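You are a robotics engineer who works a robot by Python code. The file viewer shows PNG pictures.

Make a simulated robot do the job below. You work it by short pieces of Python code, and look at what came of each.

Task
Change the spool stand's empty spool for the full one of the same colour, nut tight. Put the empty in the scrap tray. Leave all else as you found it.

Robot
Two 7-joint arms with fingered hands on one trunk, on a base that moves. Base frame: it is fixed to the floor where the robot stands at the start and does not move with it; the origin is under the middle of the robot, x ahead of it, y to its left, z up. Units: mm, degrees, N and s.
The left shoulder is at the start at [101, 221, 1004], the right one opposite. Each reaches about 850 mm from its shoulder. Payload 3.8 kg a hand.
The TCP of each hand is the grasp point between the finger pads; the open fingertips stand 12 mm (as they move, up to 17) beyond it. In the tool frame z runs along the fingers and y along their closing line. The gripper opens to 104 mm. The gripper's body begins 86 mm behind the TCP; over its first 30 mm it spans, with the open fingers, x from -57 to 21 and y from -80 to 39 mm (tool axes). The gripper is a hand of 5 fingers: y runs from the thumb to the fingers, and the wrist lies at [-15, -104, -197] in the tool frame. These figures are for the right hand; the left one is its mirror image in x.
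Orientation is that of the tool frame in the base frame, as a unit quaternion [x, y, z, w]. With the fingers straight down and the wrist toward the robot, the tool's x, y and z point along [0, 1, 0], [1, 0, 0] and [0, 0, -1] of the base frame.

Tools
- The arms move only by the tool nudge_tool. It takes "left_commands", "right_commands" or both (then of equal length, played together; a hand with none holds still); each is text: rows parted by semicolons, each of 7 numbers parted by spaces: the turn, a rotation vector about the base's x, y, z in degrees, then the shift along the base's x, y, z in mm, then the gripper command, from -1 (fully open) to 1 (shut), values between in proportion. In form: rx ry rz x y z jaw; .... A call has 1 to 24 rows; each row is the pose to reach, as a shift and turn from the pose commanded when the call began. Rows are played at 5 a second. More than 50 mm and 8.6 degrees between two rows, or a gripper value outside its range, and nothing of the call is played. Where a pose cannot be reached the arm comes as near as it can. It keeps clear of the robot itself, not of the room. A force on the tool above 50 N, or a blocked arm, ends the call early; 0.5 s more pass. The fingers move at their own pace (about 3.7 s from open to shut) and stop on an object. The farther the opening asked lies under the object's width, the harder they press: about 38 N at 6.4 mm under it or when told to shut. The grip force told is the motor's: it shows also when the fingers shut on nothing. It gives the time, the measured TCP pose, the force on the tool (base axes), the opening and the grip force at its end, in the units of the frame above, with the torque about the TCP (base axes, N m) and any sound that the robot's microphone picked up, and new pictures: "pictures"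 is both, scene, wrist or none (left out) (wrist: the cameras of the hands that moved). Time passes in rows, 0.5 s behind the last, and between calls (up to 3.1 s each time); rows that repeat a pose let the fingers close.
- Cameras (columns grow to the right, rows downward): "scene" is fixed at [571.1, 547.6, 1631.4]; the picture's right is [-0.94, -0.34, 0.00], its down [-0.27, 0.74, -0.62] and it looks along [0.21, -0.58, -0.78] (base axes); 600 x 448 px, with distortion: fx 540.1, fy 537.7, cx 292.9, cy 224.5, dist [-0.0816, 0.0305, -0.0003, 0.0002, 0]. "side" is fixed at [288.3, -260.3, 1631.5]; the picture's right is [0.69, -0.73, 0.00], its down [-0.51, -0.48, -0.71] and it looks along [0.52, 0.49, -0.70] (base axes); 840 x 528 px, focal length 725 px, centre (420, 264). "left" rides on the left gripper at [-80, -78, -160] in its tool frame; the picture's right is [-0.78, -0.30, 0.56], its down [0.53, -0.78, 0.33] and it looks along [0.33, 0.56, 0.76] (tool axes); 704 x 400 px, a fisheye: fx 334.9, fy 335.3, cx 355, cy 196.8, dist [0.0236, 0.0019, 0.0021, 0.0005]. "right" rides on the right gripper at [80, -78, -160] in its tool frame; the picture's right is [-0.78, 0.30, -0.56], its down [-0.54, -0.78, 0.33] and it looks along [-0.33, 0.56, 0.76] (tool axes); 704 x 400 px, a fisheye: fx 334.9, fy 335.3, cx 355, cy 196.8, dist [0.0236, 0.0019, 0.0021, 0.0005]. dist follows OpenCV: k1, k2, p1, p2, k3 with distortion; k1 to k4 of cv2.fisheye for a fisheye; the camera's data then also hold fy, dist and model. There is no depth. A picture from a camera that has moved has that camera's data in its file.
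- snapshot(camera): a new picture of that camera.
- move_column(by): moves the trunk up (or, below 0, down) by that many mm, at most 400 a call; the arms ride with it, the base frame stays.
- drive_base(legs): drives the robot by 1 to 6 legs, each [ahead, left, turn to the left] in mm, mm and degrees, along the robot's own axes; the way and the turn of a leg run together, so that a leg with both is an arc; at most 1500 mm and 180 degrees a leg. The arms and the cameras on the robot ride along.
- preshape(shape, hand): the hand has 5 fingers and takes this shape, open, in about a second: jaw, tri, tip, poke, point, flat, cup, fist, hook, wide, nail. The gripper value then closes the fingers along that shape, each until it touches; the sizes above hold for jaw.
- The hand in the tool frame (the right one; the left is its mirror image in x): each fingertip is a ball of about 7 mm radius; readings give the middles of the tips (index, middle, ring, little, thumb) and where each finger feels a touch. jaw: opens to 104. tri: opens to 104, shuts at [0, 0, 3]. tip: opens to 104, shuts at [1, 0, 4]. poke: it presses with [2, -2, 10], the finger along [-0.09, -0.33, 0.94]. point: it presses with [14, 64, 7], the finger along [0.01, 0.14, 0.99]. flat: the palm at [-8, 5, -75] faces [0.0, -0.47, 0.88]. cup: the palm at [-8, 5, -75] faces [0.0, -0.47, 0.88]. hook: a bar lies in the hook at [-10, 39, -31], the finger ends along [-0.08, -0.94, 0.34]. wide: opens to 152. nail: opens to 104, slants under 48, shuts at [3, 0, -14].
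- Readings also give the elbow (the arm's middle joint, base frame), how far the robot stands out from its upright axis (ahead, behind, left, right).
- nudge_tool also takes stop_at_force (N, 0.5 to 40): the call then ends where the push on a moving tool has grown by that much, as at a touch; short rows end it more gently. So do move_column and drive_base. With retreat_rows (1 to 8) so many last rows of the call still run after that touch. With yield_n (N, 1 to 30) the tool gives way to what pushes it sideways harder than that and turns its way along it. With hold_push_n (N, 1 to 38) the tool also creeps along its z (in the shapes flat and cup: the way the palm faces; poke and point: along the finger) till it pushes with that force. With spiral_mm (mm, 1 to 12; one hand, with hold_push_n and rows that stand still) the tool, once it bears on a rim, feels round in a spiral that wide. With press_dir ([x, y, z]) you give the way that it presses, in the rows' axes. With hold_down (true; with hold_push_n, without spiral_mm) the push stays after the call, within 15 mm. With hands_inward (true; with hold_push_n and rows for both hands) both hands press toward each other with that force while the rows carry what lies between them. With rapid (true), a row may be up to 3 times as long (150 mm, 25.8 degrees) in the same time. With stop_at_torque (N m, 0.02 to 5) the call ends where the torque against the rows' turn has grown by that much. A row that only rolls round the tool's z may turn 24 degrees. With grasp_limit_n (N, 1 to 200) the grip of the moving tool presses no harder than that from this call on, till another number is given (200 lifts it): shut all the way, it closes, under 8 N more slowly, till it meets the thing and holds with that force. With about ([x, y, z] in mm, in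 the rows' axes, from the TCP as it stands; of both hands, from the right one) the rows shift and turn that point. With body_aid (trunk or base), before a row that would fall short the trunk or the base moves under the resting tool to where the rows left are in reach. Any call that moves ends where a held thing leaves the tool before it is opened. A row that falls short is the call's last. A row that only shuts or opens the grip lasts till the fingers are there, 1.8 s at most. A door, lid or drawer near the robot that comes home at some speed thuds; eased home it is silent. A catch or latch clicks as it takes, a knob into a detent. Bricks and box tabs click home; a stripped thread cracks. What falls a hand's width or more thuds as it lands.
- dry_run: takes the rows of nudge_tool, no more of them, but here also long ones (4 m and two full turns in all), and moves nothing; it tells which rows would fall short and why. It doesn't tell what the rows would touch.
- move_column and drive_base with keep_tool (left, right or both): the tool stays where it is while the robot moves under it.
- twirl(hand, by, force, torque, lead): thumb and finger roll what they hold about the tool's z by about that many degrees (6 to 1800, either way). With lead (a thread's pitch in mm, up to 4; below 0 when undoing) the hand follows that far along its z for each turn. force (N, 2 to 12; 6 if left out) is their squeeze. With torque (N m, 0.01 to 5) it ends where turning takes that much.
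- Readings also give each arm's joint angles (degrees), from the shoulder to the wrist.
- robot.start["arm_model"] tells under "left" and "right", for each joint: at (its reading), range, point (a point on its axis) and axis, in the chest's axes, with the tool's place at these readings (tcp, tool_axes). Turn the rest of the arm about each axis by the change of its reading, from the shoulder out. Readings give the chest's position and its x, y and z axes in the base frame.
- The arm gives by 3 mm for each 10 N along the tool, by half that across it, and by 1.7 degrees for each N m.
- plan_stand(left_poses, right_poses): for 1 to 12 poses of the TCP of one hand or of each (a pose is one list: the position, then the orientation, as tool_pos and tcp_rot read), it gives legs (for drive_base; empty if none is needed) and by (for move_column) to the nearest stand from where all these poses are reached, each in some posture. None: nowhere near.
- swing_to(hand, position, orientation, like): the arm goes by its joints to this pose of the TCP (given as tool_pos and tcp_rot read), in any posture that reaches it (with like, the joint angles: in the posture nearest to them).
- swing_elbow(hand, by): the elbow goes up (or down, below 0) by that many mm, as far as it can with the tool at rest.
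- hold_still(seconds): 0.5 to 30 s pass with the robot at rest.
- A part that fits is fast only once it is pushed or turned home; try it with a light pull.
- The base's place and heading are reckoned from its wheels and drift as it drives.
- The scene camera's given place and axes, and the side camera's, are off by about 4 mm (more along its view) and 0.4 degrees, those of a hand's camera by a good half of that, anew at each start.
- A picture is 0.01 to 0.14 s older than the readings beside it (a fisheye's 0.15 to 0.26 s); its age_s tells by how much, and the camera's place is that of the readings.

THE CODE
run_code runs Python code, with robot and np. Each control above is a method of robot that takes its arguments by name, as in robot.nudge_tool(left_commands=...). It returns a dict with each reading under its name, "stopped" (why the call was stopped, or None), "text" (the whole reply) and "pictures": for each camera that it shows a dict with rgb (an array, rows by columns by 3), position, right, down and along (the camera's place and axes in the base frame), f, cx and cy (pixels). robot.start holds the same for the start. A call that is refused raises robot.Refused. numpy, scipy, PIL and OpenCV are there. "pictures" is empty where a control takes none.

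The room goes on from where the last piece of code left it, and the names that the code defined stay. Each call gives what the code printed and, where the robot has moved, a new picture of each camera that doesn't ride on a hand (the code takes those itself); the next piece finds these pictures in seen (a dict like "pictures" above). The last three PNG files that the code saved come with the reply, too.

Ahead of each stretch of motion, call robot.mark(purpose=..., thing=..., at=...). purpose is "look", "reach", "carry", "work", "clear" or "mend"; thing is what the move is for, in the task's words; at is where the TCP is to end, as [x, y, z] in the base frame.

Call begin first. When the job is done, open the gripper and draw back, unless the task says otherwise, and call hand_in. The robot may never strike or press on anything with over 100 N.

Request:
begin()

```text
The code runs in /workdir/runs/start0.
clock: 0.0
left_tool_pos: [492.1, 282.6, 1001.9]
left_tcp_rot: [0.707, 0.707, 0.0, 0.0]
left_contact_force: [-0.2, 0.1, 0.9]
left_wrist_torque: [0.0, 0.04, 0.0]
left_gripper_width: 103.5
left_gripper_force: 0.2
left_shape: jaw
left_fingertips: [[-5.8, 58.0, 3.3], [10.6, 59.2, 3.9], [27.5, 59.6, 0.4], [42.6, 57.3, -18.9], [0.4, -58.7, 1.8]]
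left_joint angles: [78.2, 56.1, -14.2, 121.6, 67.7, -115.2, 37.6]
left_elbow: [260.2, 460.9, 942.3]
right_tool_pos: [471.0, -160.0, 1047.9]
right_tcp_rot: [0.708, 0.706, 0.0, 0.0]
right_contact_force: [0.2, 0.2, -0.2]
right_wrist_torque: [0.0, -0.03, -0.01]
right_gripper_width: 103.8
right_gripper_force: 0.0
right_shape: jaw
right_fingertips: [[5.5, 57.8, 3.2], [-10.7, 58.8, 3.8], [-27.7, 58.9, -0.6], [-42.8, 57.0, -19.5], [-0.4, -59.6, 2.0]]
right_joint angles: [112.3, 47.9, -46.6, 120.1, 78.5, -115.2, 61.2]
right_elbow: [311.1, -423.5, 1037.6]
trunk travel left (down, up): [-102.0, 354.0]
robot x, y, heading: [-1.5, -0.6, -0.1]
stands out: [568.0, 316.0, 540.0, 500.0]
chest position: [62.9, -0.4, 1016.6]
chest axes: [[0.9471, 0.0, -0.321], [0.0, 1.0, 0.0], [0.321, 0.0, 0.9471]]
at 0 s; pictures: scene, side
```

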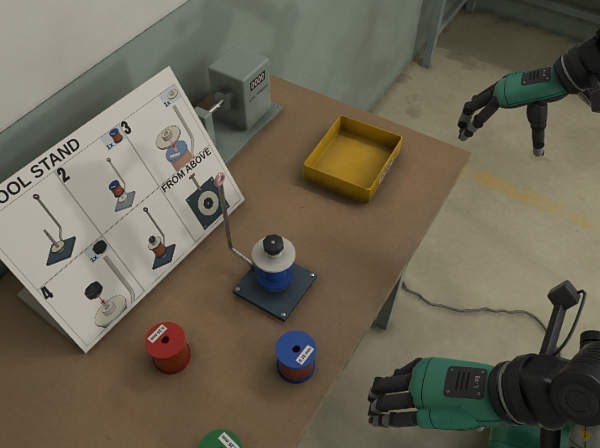

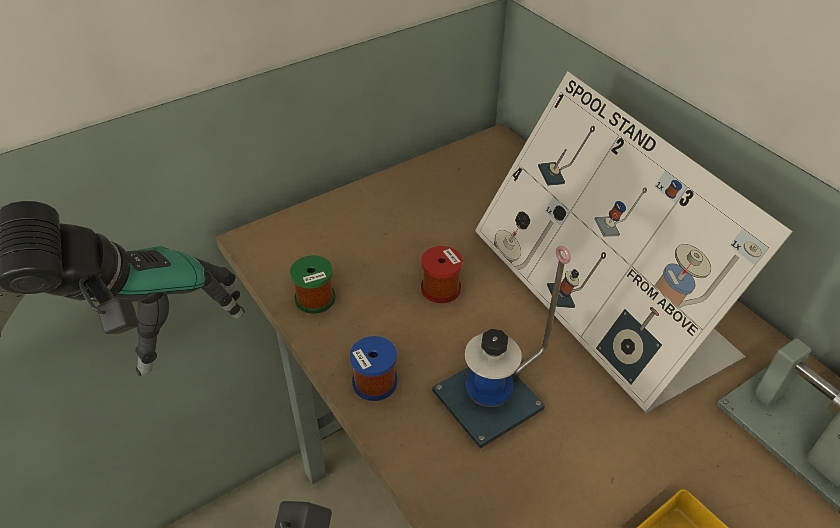

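```python
from PIL import Image
import cv2
print(robot.start.keys())
P=robot.start['pictures']
for k,v in P.items():
    print(k,{a:(b if a!='rgb' else b.shape) for a,b in v.items()})
def crop(img,x0,y0,x1,y1,s,name):
    im=Image.fromarray(img[y0:y1,x0:x1]).resize(((x1-x0)*s,(y1-y0)*s),Image.BICUBIC); im.save(name)
crop(P['side']['rgb'],460,60,800,420,3,'a.png')
crop(P['scene']['rgb'],0,60,260,360,4,'b.png')
crop(P['side']['rgb'],410,290,570,460,6,'c.png')
print(robot.start['arm_model'])
```

```text
dict_keys(['stopped', 'text', 'clock', 'left_tool_pos', 'left_tcp_rot', 'left_contact_force', 'left_wrist_torque', 'left_gripper_width', 'left_gripper_force', 'left_shape', 'left_fingertips', 'left_joint angles', 'left_elbow', 'right_tool_pos', 'right_tcp_rot', 'right_contact_force', 'right_wrist_torque', 'right_gripper_width', 'right_gripper_force', 'right_shape', 'right_fingertips', 'right_joint angles', 'right_elbow', 'trunk travel left (down, up)', 'robot x, y, heading', 'stands out', 'chest position', 'chest axes', 'pictures', 'arm_model'])
scene {'position': array([ 571.1,  547.6, 1631.4]), 'right': array([-0.9394, -0.3428,  0.    ]), 'down': array([-0.2684,  0.7355, -0.6221]), 'along': array([ 0.2132, -0.5844, -0.783 ]), 'f': 540.1, 'cx': 292.9, 'cy': 224.5, 'fy': 537.7, 'dist': array([-0.0816,  0.0305, -0.0003,  0.0002,  0.    ]), 'model': 'radial', 'age_s': 0.014, 'rgb': (448, 600, 3)}
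right {'position': array([ 392. ,  -79.8, 1209. ]), 'right': array([ 0.297 , -0.7763,  0.556 ]), 'down': array([-0.7778, -0.5344, -0.3307]), 'along': array([ 0.5538, -0.3342, -0.7626]), 'f': 334.9, 'cx': 355.0, 'cy': 196.8, 'fy': 335.3, 'dist': array([0.0236, 0.0019, 0.0021, 0.0005]), 'model': 'fisheye', 'age_s': 0.222, 'rgb': (400, 704, 3)}
left {'position': array([ 413.1,  202. , 1162. ]), 'right': array([-0.2965, -0.7761, -0.5565]), 'down': array([-0.7772,  0.5347, -0.3316]), 'along': array([ 0.5549,  0.3342, -0.7618]), 'f': 334.9, 'cx': 355.0, 'cy': 196.8, 'fy': 335.3, 'dist': array([0.0236, 0.0019, 0.0021, 0.0005]), 'model': 'fisheye', 'age_s': 0.212, 'rgb': (400, 704, 3)}
side {'position': array([ 288.3, -260.3, 1631.5]), 'right': array([ 0.6874, -0.7263,  0.    ]), 'down': array([-0.5094, -0.4821, -0.7128]), 'along': array([ 0.5177,  0.49  , -0.7014]), 'f': 725.3, 'cx': 420.0, 'cy': 264.0, 'age_s': 0.033, 'rgb': (528, 840, 3)}
{'left': {'at': [78.16, 56.08, -14.23, 121.64, 67.67, -115.17, 37.58], 'range': [[-66.0, 170.0], [-23.0, 147.0], [-147.0, 147.0], [2.0, 144.0], [-164.0, 164.0], [-115.0, 115.0], [-172.0, 172.0]], 'point': [[39.6, 152.0, 0.2], [39.6, 221.1, 0.2], [87.4, 293.8, -9.8], [210.9, 459.3, -6.4], [236.3, 420.1, 92.1], [248.0, 297.0, 277.7], [293.5, 297.0, 246.8]], 'axis': [[0.0, -1.0, 0.0], [0.2049, 0.0, 0.9788], [-0.5462, -0.8298, 0.1143], [0.7369, -0.5409, -0.4054], [-0.0525, 0.5521, -0.8321], [-0.3435, -0.7924, -0.5041], [-0.8263, -0.0001, 0.5632]], 'slides': [False, False, False, False, False, False, False], 'tcp': [410.3, 282.0, 124.5], 'tool_axes': [[0.0, 1.0, 0.0001], [0.9471, 0.0, 0.321], [0.321, 0.0001, -0.9471]]}, 'right': {'at': [112.31, 47.93, -46.59, 120.06, 78.51, -115.17, 61.2], 'range': [[-66.0, 170.0], [-23.0, 147.0], [-147.0, 147.0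], [2.0, 144.0], [-164.0, 164.0], [-115.0, 115.0], [-172.0, 172.0]], 'point': [[39.6, -152.1, 0.2], [39.6, -221.1, 0.2], [93.9, -286.2, 22.5], [227.6, -423.5, 99.4], [236.0, -352.1, 181.3], [212.7, -175.2, 315.1], [258.1, -175.2, 284.1]], 'axis': [[0.0, -1.0, 0.0], [0.38, 0.0, -0.925], [0.6198, -0.7423, 0.2546], [-0.7479, -0.4605, 0.4782], [-0.1048, 0.7931, 0.5999], [0.4934, -0.4823, 0.7238], [0.8261, -0.0007, -0.5635]], 'slides': [False, False, False, False, False, False, False], 'tcp': [374.8, -160.3, 161.8], 'tool_axes': [[0.001, 1.0, 0.0002], [0.9472, -0.001, 0.3206], [0.3206, -0.0001, -0.9472]]}}
at 0 s; pictures: a.png, b.png, c.png
```

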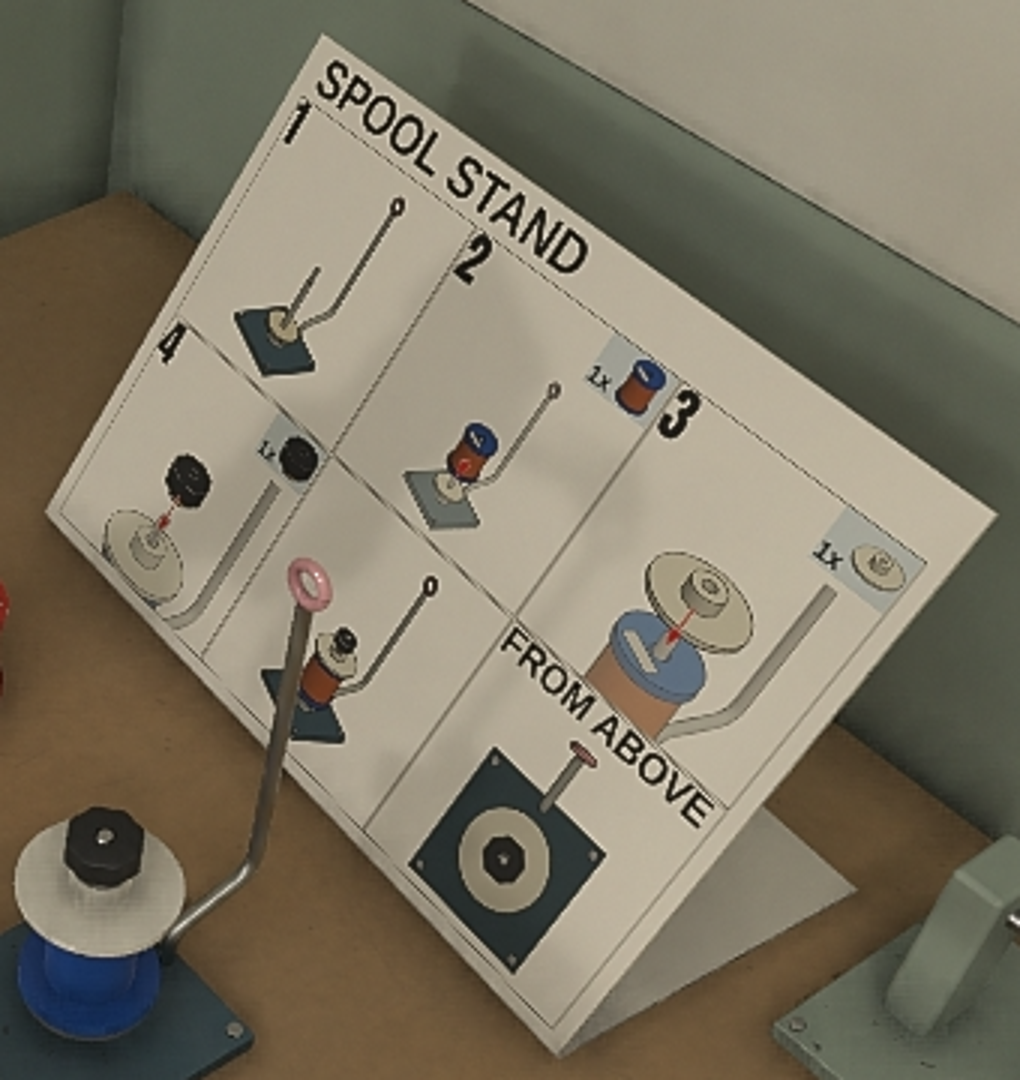

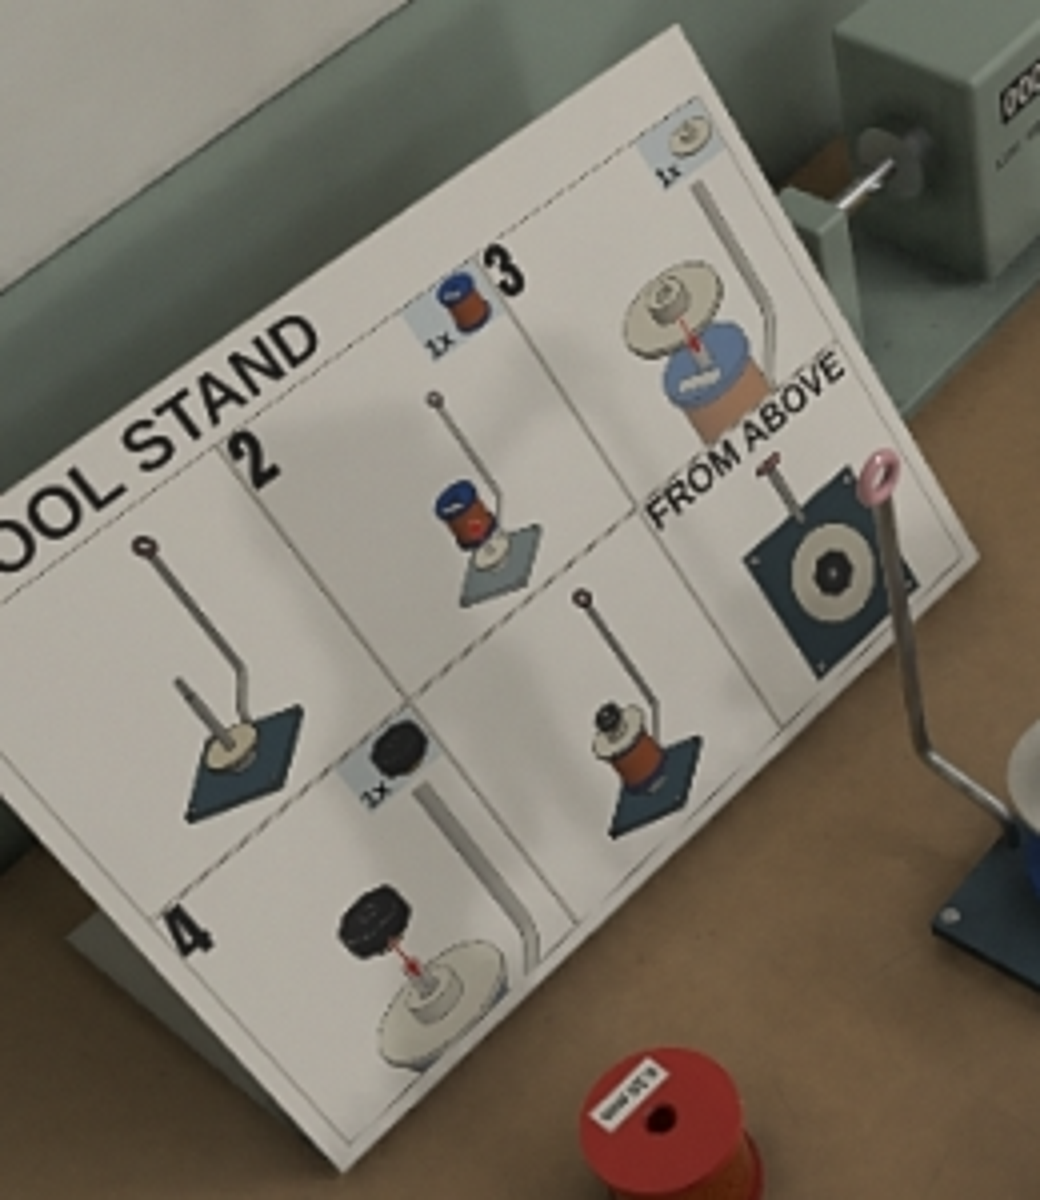

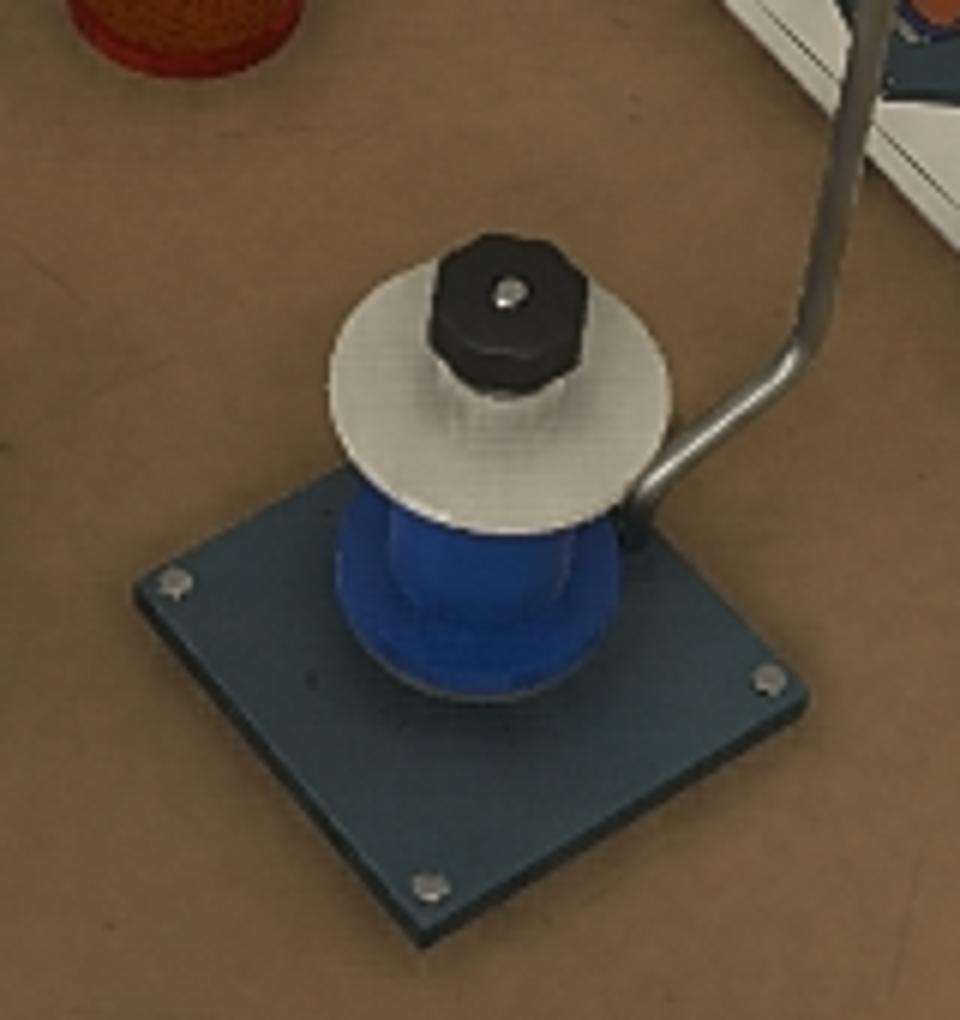

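```python
Image.fromarray(P['left']['rgb']).resize((1408,800),Image.BICUBIC).save('a.png')
Image.fromarray(P['right']['rgb']).resize((1408,800),Image.BICUBIC).save('b.png')
crop(P['scene']['rgb'],200,160,350,400,5,'c.png')
```

```text
at 0 s; pictures: a.png, b.png, c.png
```

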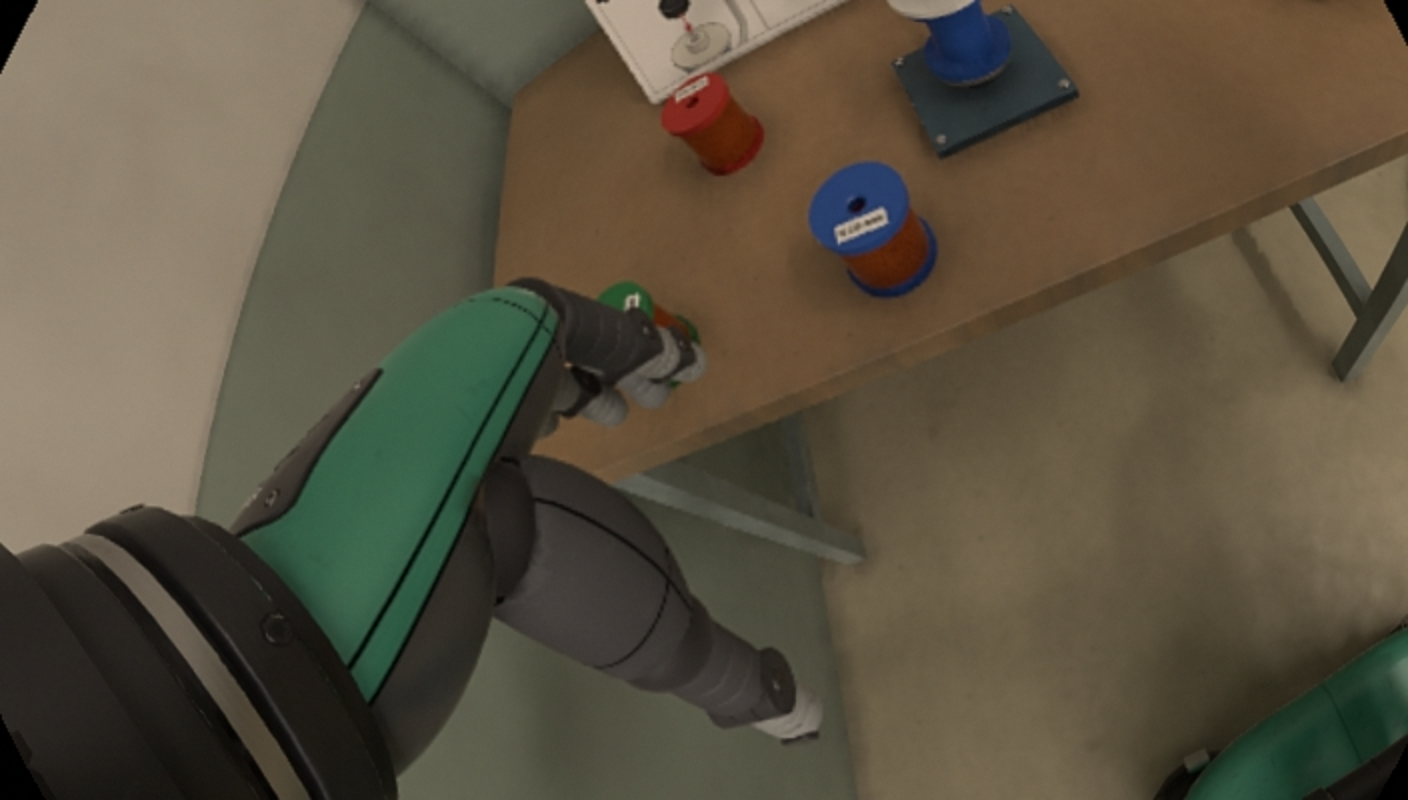

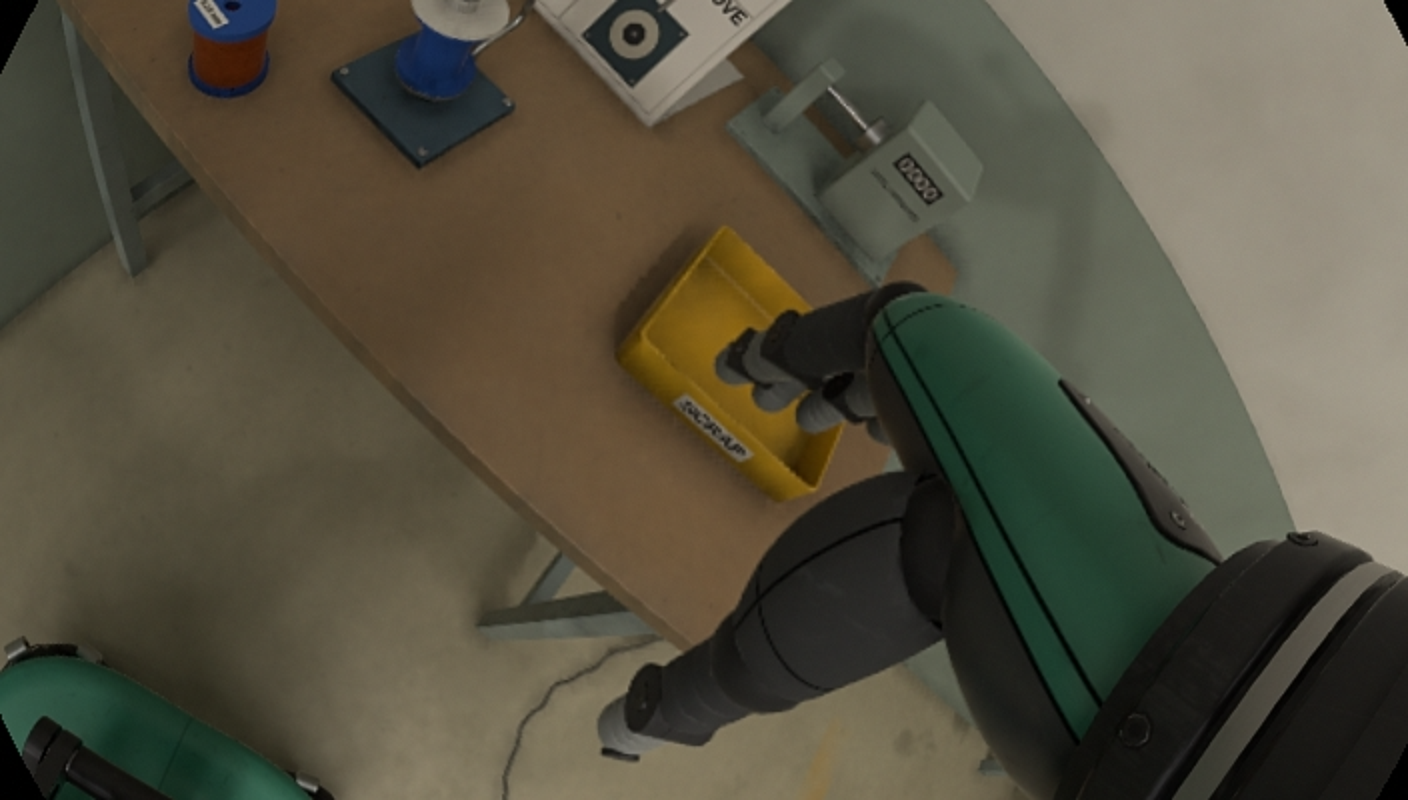

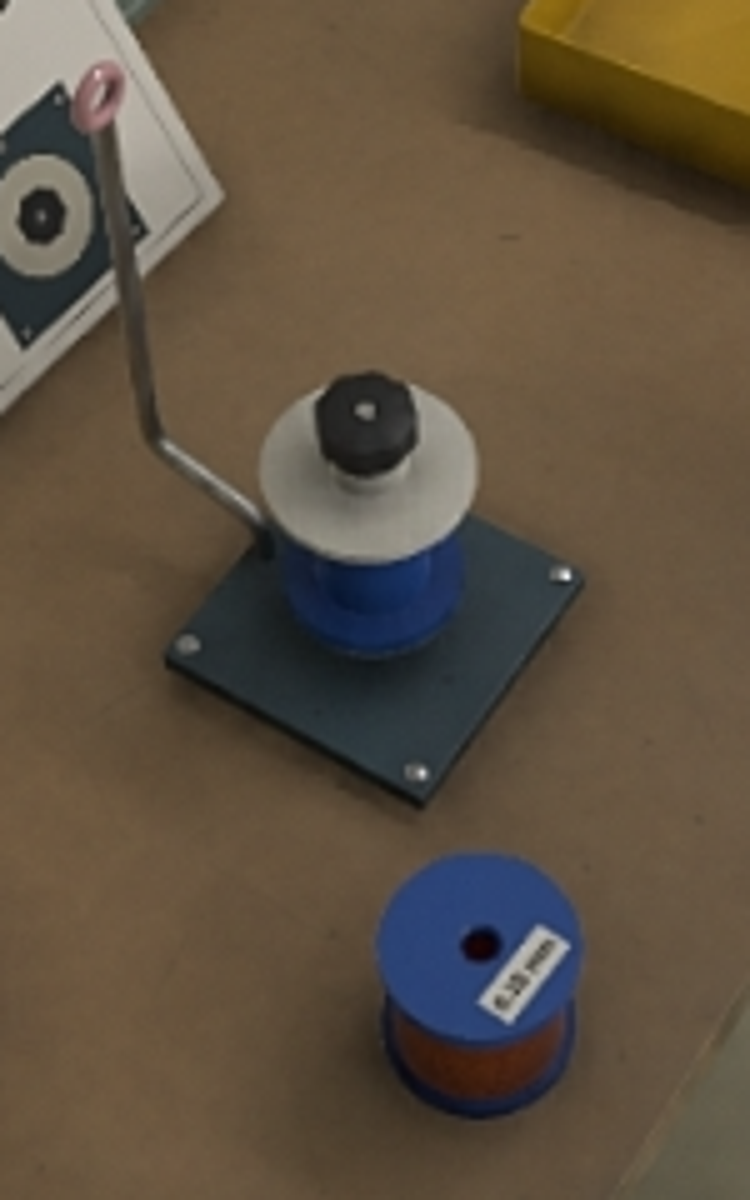

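```python
from scipy.spatial.transform import Rotation as R
from scipy.optimize import least_squares
def K(c): return np.array([[c['f'],0,c['cx']],[0,c.get('fy',c['f']),c['cy']],[0,0,1.]])
def Rc(c): return np.array([c['right'],c['down'],c['along']])
def ray(c,u,v):
    p=np.array([[[u,v]]],float)
    m=c.get('model')
    if m=='fisheye': n=cv2.fisheye.undistortPoints(p,K(c),np.array(c['dist'],float))[0,0]
    elif m: n=cv2.undistortPoints(p,K(c),np.array(c['dist'],float))[0,0]
    else: n=np.array([(u-c['cx'])/c['f'],(v-c['cy'])/c['f']])
    d=Rc(c).T@np.array([n[0],n[1],1]); return np.array(c['position'],float),d/np.linalg.norm(d)
def proj(c,X):
    X=np.atleast_2d(np.array(X,float)); q=(X-c['position'])@Rc(c).T
    m=c.get('model')
    if m=='fisheye':
        r=np.hypot(q[:,0],q[:,1]); th=np.arctan2(r,q[:,2]); k=c['dist']
        td=th*(1+k[0]*th**2+k[1]*th**4+k[2]*th**6+k[3]*th**8)
        return np.c_[c['cx']+c['f']*td*q[:,0]/r,c['cy']+c['fy']*td*q[:,1]/r]
    if m: return cv2.projectPoints(q,np.zeros(3),np.zeros(3),K(c),np.array(c['dist'],float))[0][:,0]
    return np.c_[c['cx']+c['f']*q[:,0]/q[:,2],c['cy']+c['f']*q[:,1]/q[:,2]]
def tri(obs):
    A=np.zeros((3,3));b=np.zeros(3);rs=[]
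    for c,u,v in obs:
        o,d=ray(c,u,v);M=np.eye(3)-np.outer(d,d);A+=M;b+=M@o;rs.append((o,M))
    X=np.linalg.solve(A,b); return X.round(1),[round(float(np.linalg.norm(M@(X-o))),1) for o,M in rs]
def onz(c,u,v,z):
    o,d=ray(c,u,v); return (o+d*(z-o[2])/d[2]).round(1)
sc,sd,L,Rr=P['scene'],P['side'],P['left'],P['right']
S=lambda x,y:(sc,200+(x+.5)/5-.5,160+(y+.5)/5-.5)
D=lambda x,y:(sd,410+(x+.5)/6-.5,290+(y+.5)/6-.5)
LL=lambda x,y:(L,(x+.5)/2-.5,(y+.5)/2-.5)
RR=lambda x,y:(Rr,(x+.5)/2-.5,(y+.5)/2-.5)
print('spindle top',tri([S(365,410),D(510,292)]))
print('screw near-left',tri([S(417,772),D(175,581),LL(941,139),RR(345,71)]))
print('screw near-right',tri([S(561,573),D(430,886),LL(1064,84),RR(422,152)]))
print('screw far-right',tri([D(769,679),LL(1006,12),RR(507,102)]))
print('screw far-left',tri([S(188,644),LL(899,62)]))
print('blue hole',tri([S(481,944),(sd,373,354.5),LL(856,204),RR(233,6)]))
print('ring',tri([S(99,95),(sd,563,254.5)]))
print('bend',tri([S(155,440),D(805,350)]))
print('red hole',tri([(sc,165,339.5),(sd,441,260),LL(692,102)]))
crop(sd['rgb'],280,230,480,410,5,'a.png')
crop(sc['rgb'],280,90,480,230,5,'b.png')
```

```text
spindle top (array([777.5,  70.8, 930.3]), [3.2, 3.2])
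screw near-left (array([739.3, 127.4, 809.3]), [4.0, 2.7, 1.9, 1.2])
screw near-right (array([718.6,  33.1, 808. ]), [5.2, 3.1, 1.8, 2.1])
screw far-right (array([811.3,  13.3, 807.4]), [1.6, 0.9, 1.9])
screw far-left (array([839.6, 103.1, 802.4]), [1.6, 1.6])
blue hole (array([688.8, 203.3, 860.1]), [4.0, 1.9, 1.5, 2.1])
ring (array([ 871.3,   49.8, 1024. ]), [2.8, 2.8])
bend (array([869.6,  50.8, 844.9]), [2.7, 2.7])
red hole (array([887.7, 259.4, 859.7]), [2.7, 2.6, 2.1])
at 0 s; pictures: a.png, b.png
```

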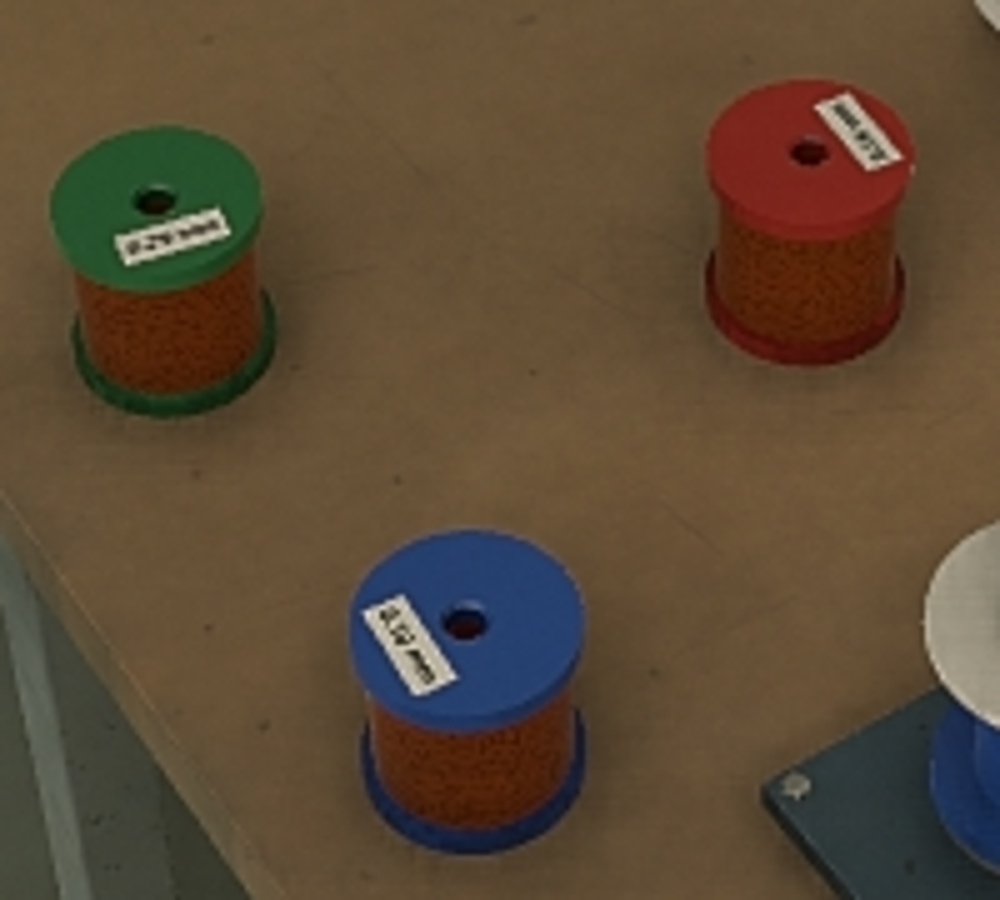

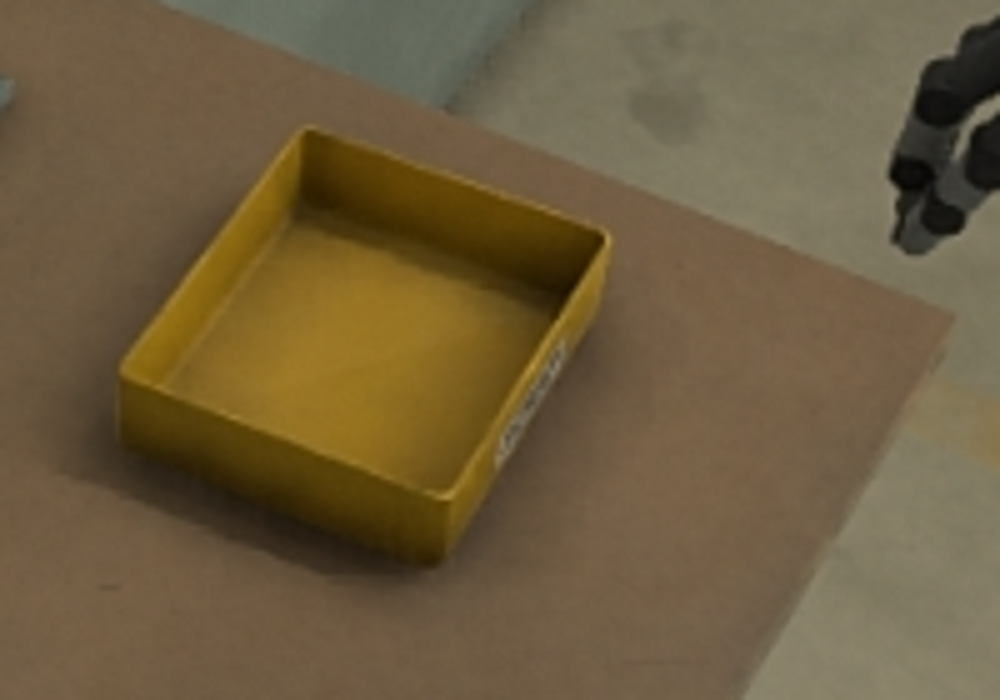

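```python
D5=lambda x,y:(sd,280+(x+.5)/5-.5,230+(y+.5)/5-.5)
T5=lambda x,y:(sc,280+(x+.5)/5-.5,90+(y+.5)/5-.5)
A3=lambda x,y:(sd,460+(x+.5)/3-.5,60+(y+.5)/3-.5)
B4=lambda x,y:(sc,(x+.5)/4-.5,60+(y+.5)/4-.5)
pts={'top':[S(365,410),D(510,292)],
's1':[S(417,772),D(175,581),LL(941,139),RR(345,71)],
's2':[S(561,573),D(430,886),LL(1064,84),RR(422,152)],
's3':[D(769,679),LL(1006,12),RR(507,102)],
's4':[S(188,644),LL(899,62)],
'blue':[S(481,944),D5(465,621),LL(856,204),RR(233,6)],
'ring':[S(99,95),A3(310,584)],
'red':[B4(661,1118),D5(809,151),LL(692,102)],
'sheetBL':[B4(343,1172),A3(47,513),LL(655,104)],
'sheetBR':[B4(980,558),A3(559,1056),RR(649,126)],
'sheetTR':[B4(676,24),A3(997,514)],
'fromabove':[B4(833,572),A3(503,859),RR(634,34)],
'trayFL':[T5(122,370),(sd,684,489.5),RR(725,227)],
'trayNL':[T5(447,497),RR(640,333)],
'trayNR':[T5(610,236),RR(817,488)],
'cornerFar':[(sd,500,124),LL(514,96)],
}
cams={'sc':sc,'sd':sd,'L':L,'R':Rr}
def adj(c,p):
    c2=dict(c); r=R.from_rotvec(np.radians(p[3:6]))
    c2['position']=c['position']+Rc(c).T@p[:3]
    M=(Rc(c).T@r.as_matrix())
    c2['right'],c2['down'],c2['along']=M[:,0],M[:,1],M[:,2]; return c2
def cname(c): return [k for k,v in cams.items() if v is c][0]
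names=list(pts)
def res(x):
    cs={k:adj(v,x[6*i:6*i+6]) for i,(k,v) in enumerate(cams.items())}
    r=[]
    for i,k in enumerate(cams):
        s=1 if i<2 else .55
        r+=list(x[6*i:6*i+6]/(np.array([2.5,2.5,4,.25,.25,.25])*s))
    for j,n in enumerate(names):
        for c,u,v in pts[n]:
            r+=list((proj(cs[cname(c)],x[24+3*j:27+3*j])[0]-[u,v])/.5)
    return np.array(r)
x0=np.r_[np.zeros(24),np.concatenate([tri(pts[n])[0] for n in names])]
sol=least_squares(res,x0,loss='soft_l1')
off={k:sol.x[6*i:6*i+6] for i,k in enumerate(cams)}
for k in off: print(k,off[k].round(2))
for j,n in enumerate(names): print(n,sol.x[24+3*j:27+3*j].round(1))
print(np.abs(res(sol.x)[24:]*.5).max())
sc2,sd2,L2,R2=[adj(cams[k],off[k]) for k in cams]
for z in (795,):
    print('edge',onz(sd2,217,237,z),onz(sd2,410,527,z),onz(sc2,470.5,153,z),onz(sc2,296,447,z))
    print('green',onz(sd2,*D5(154,200)[1:],860))
    print('tray FR',onz(sc2,*T5(305,127)[1:],840))
```

```text
sc [ 1.2   0.73 -0.03 -0.11  0.3   0.15]
sd [ 0.92  0.46 -1.51 -0.11  0.03 -0.26]
L [-0.23  0.25 -1.29  0.04  0.02 -0.02]
R [-0.04 -0.57  1.84 -0.02 -0.04  0.03]
top [774.5  68.7 928.8]
s1 [737.2 125.9 809.8]
s2 [716.4  31.9 808.6]
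s3 [812.3  11.9 806.3]
s4 [831.5 105.5 809. ]
blue [687.  202.1 860.5]
ring [ 868.    47.8 1023.4]
red [885.1 257.6 860.2]
sheetBL [1024.2  304.   799.3]
sheetBR [ 905.2 -100.7  800.9]
sheetTR [1051.3 -143.  1061.2]
fromabove [949.7 -33.8 844.8]
trayFL [ 811.2 -198.8  841. ]
trayNL [ 667.4 -173.8  842.9]
trayNR [ 641.3 -350.1  843.2]
cornerFar [1312.3  483.4  794.9]
1.1361503599887897
edge [711.9 615.1 795. ] [569.9  18.9 795. ] [ 487.4 -402.8  795. ] [642.2 325.8 795. ]
green [733.5 385.6 860. ]
tray FR [ 785.  -373.7  840. ]
at 0 s; pictures: none, as the robot has not moved
```

```python
from PIL import ImageDraw
def circ(cx,cy,z,r,n=90):
    t=np.linspace(0,2*np.pi,n); return np.c_[cx+r*np.cos(t),cy+r*np.sin(t),np.full(n,z)]
def over(c,center,half,s,curves,name=None,gain=1.0):
    u,v=proj(c,center)[0]; x0=int(u-half);y0=int(v-half)
    im=Image.fromarray(np.clip(255*(c['rgb']/255.)**(1/gain),0,255).astype(np.uint8)).crop((x0,y0,x0+2*half,y0+2*half)).resize((2*half*s,2*half*s),Image.BICUBIC)
    d=ImageDraw.Draw(im)
    cols=['red','lime','yellow','cyan','magenta','orange','white']
    for i,cv in enumerate(curves):
        p=(proj(c,cv)-[x0,y0]+.5)*s-.5
        for q in p: d.ellipse([q[0]-1,q[1]-1,q[0]+1,q[1]+1],fill=cols[i%7])
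    if name: im.save(name)
    return im,(x0,y0,s)
def side_by(ims,name):
    W=sum(i.width for i in ims);H=max(i.height for i in ims);o=Image.new('RGB',(W,H));x=0
    for i in ims: o.paste(i,(x,0));x+=i.width
    o.save(name)
ax=(774.4,68.8)
cv=[circ(*ax,927,16.5),circ(*ax,913,16.5),circ(*ax,893,35),circ(*ax,828,30),circ(*ax,895,12)]
side_by([over(c,[*ax,875],50,8,cv,gain=1.4)[0] for c in (sc2,sd2)],'a.png')
b=(687,202.1)
cv=[circ(*b,860.5,30),circ(*b,798,30),circ(*b,860.5,6)]
side_by([over(c,[*b,830],42,7,cv,gain=1.4)[0] for c in (sc2,sd2,L2)],'b.png')
side_by([over(c,[*ax,845],45,9,[],gain=1.5)[0] for c in (L2,R2)],'c.png')
```

```text
at 0 s; pictures: a.png, b.png, c.png
```

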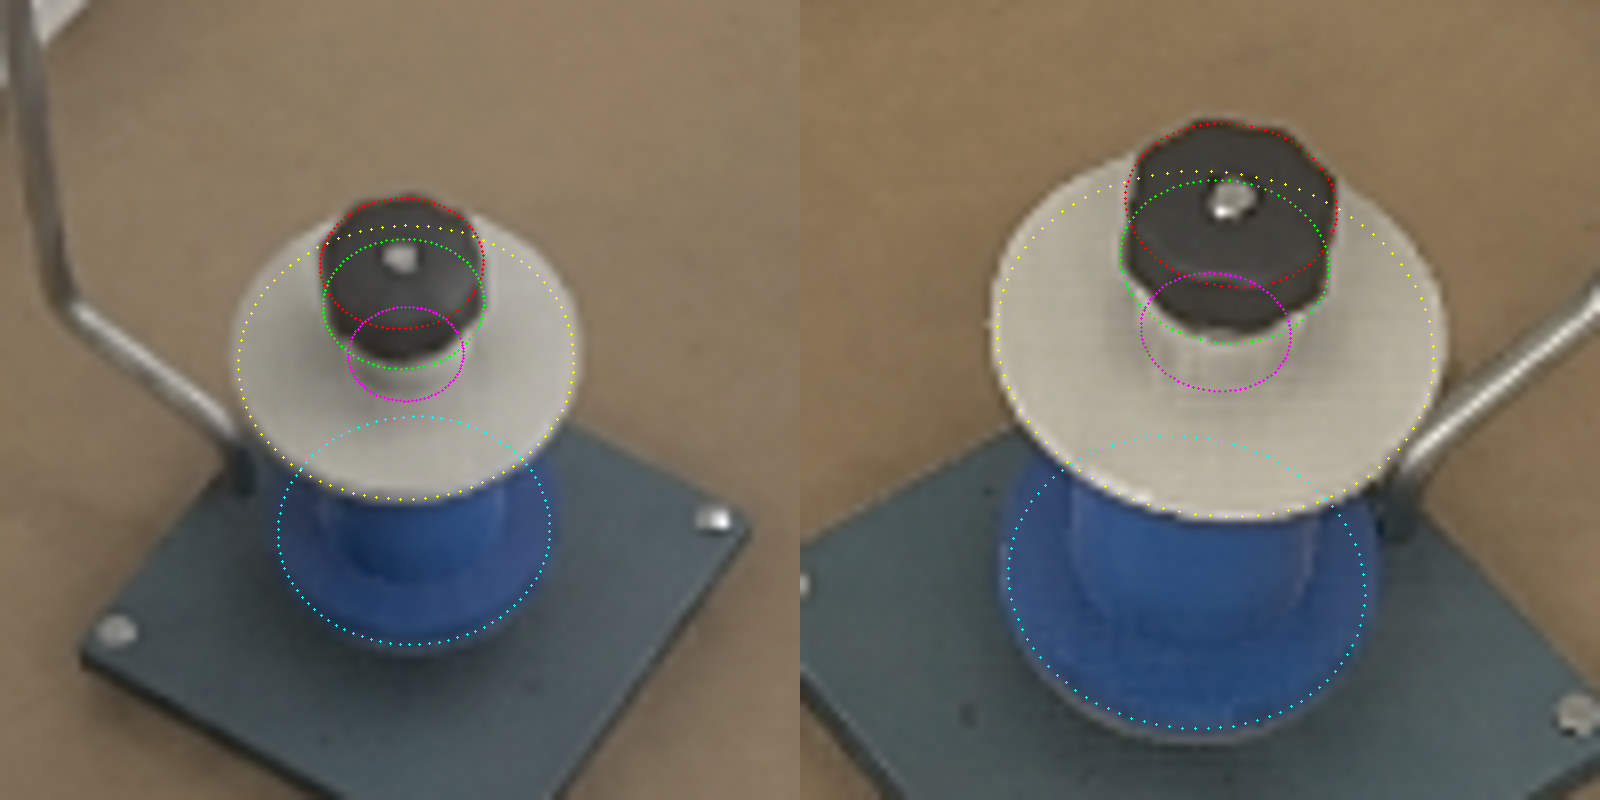

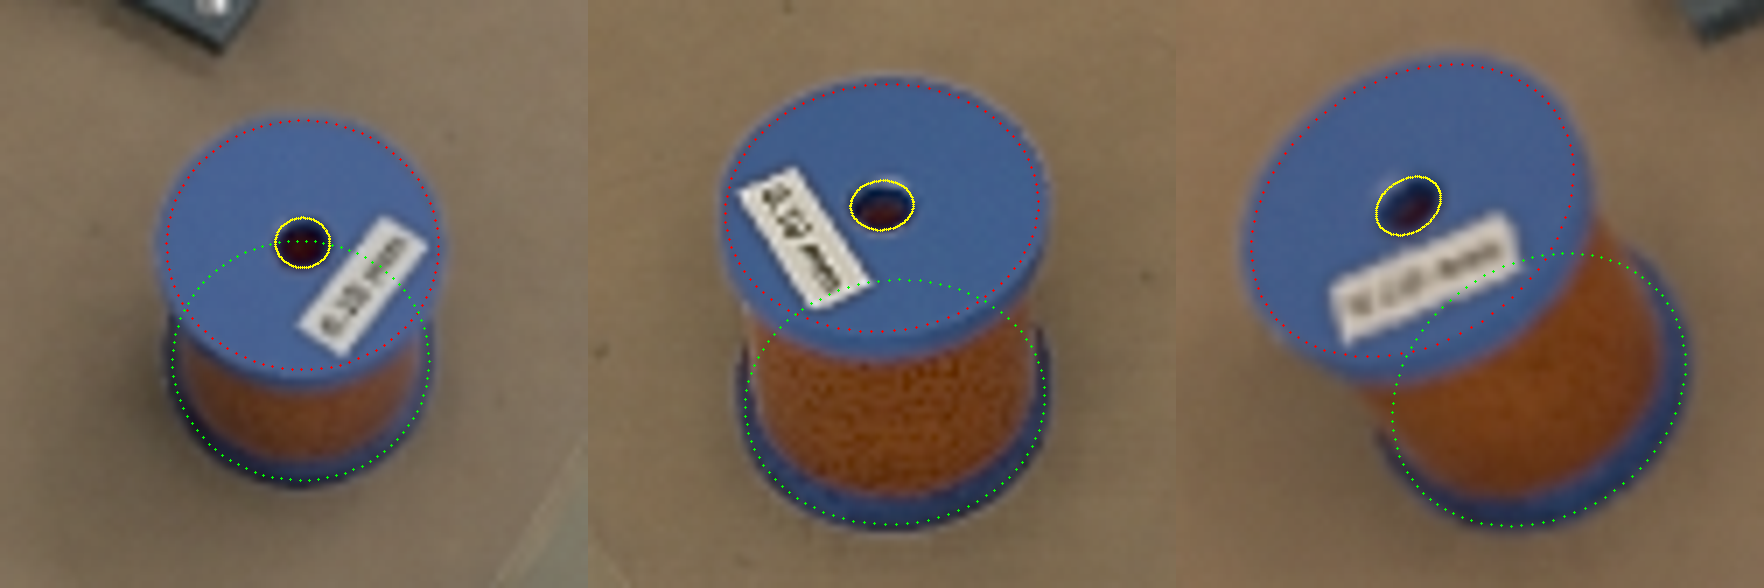

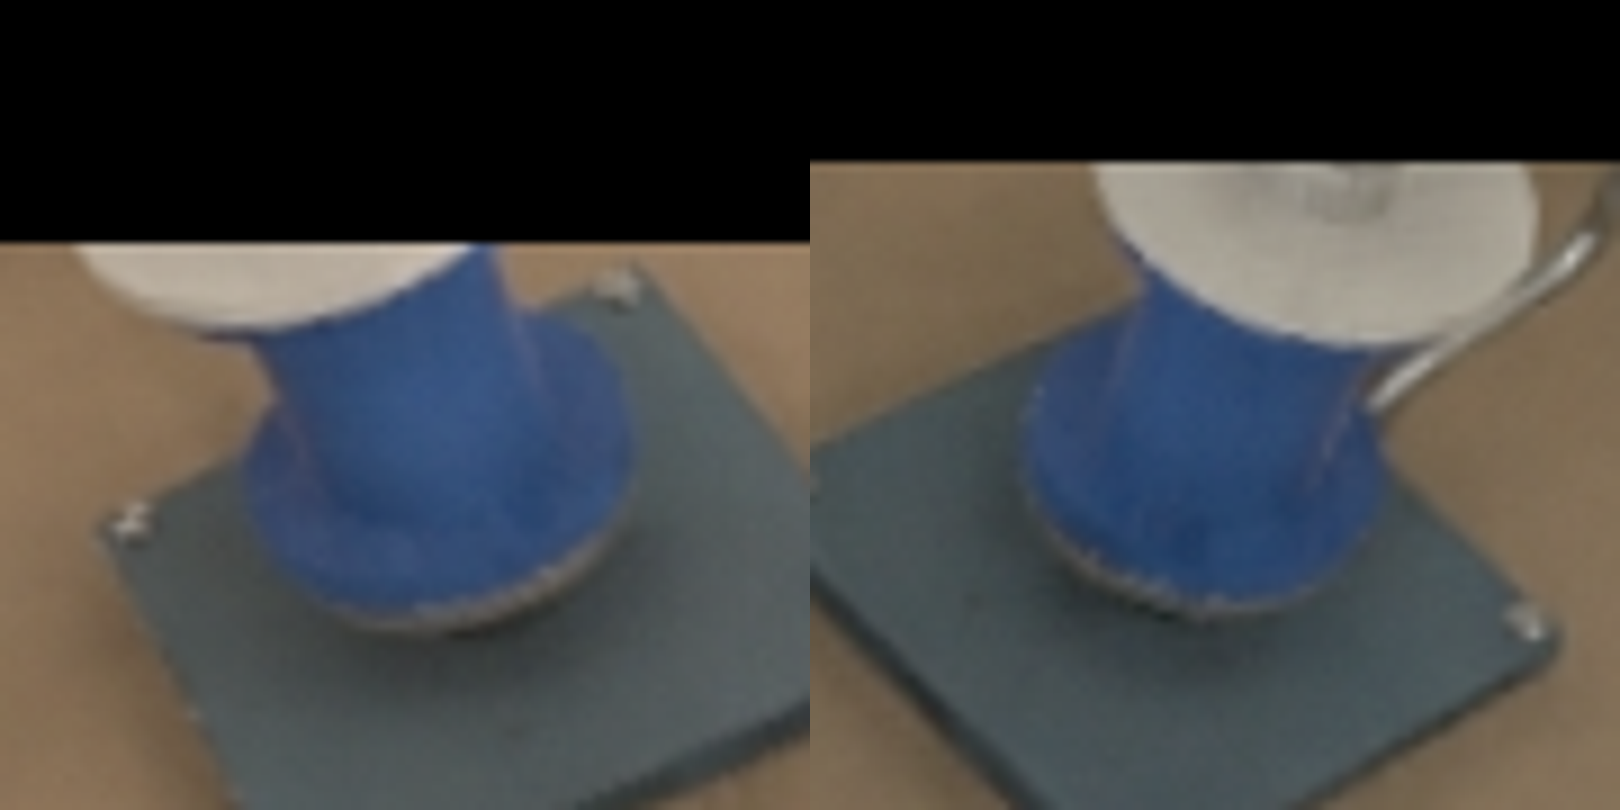

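```python
R0=R.from_quat([0.7071068,0.7071068,0,0])
def ori(yaw): return R.from_euler('z',yaw,degrees=True)*R0
def pose(p,yaw): return list(map(float,p))+list(map(float,ori(yaw).as_quat()))
AM=robot.start['arm_model']
def fk(side,q):
    m=AM[side]; T=np.eye(4); P_=[]
    for i in range(7):
        a=np.array(m['axis'][i]);p=np.array(m['point'][i]); r=R.from_rotvec(a/np.linalg.norm(a)*np.radians(q[i]-m['at'][i])).as_matrix()
        P_.append(T[:3,:3]@p+T[:3,3])
        M=np.eye(4);M[:3,:3]=r;M[:3,3]=p-r@p;T=T@M
    return T[:3,:3]@m['tcp']+T[:3,3],T[:3,:3]@np.array(m['tool_axes']).T,np.array(P_)
for yl,yr in [(-12,0),(-35,25),(-45,35),(-30,45)]:
    lp=[pose([774,69,928],yl),pose([774,69,990],yl),pose([600,380,1020],yl)]
    rp=[pose([774,69,885],yr),pose([774,69,1015],yr),pose([670,-60,820],yr),pose([726,-274,860],yr),pose([726,-274,950],yr),pose([687,202,855],yr),pose([687,202,1000],yr)]
    r=robot.plan_stand(left_poses=lp,right_poses=rp)
    print(yl,yr,r['text'] if r else r)
cv=[circ(*ax,928,16.5),circ(*ax,915,16.5),circ(*ax,896,36.5),circ(*ax,835,31.5),circ(*ax,897,13),circ(*ax,829,31.5)]
side_by([over(c,[*ax,875],50,8,cv,gain=1.2)[0] for c in (sc2,sd2)],'a.png')
side_by([over(c,[*ax,855],45,9,cv,gain=1.5)[0] for c in (L2,R2)],'b.png')
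crop(sd['rgb'],520,110,620,200,10,'c.png')
```

```text
-12 0 legs: [[225.0, 75.0, 0.0]]
by: 0.0
-35 25 legs: [[225.0, 0.0, 0.0]]
by: 0.0
-45 35 legs: [[225.0, 0.0, 0.0]]
by: 0.0
-30 45 legs: [[225.0, 0.0, 0.0]]
by: 0.0
at 0 s; pictures: scene, side, a.png, b.png, c.png
```

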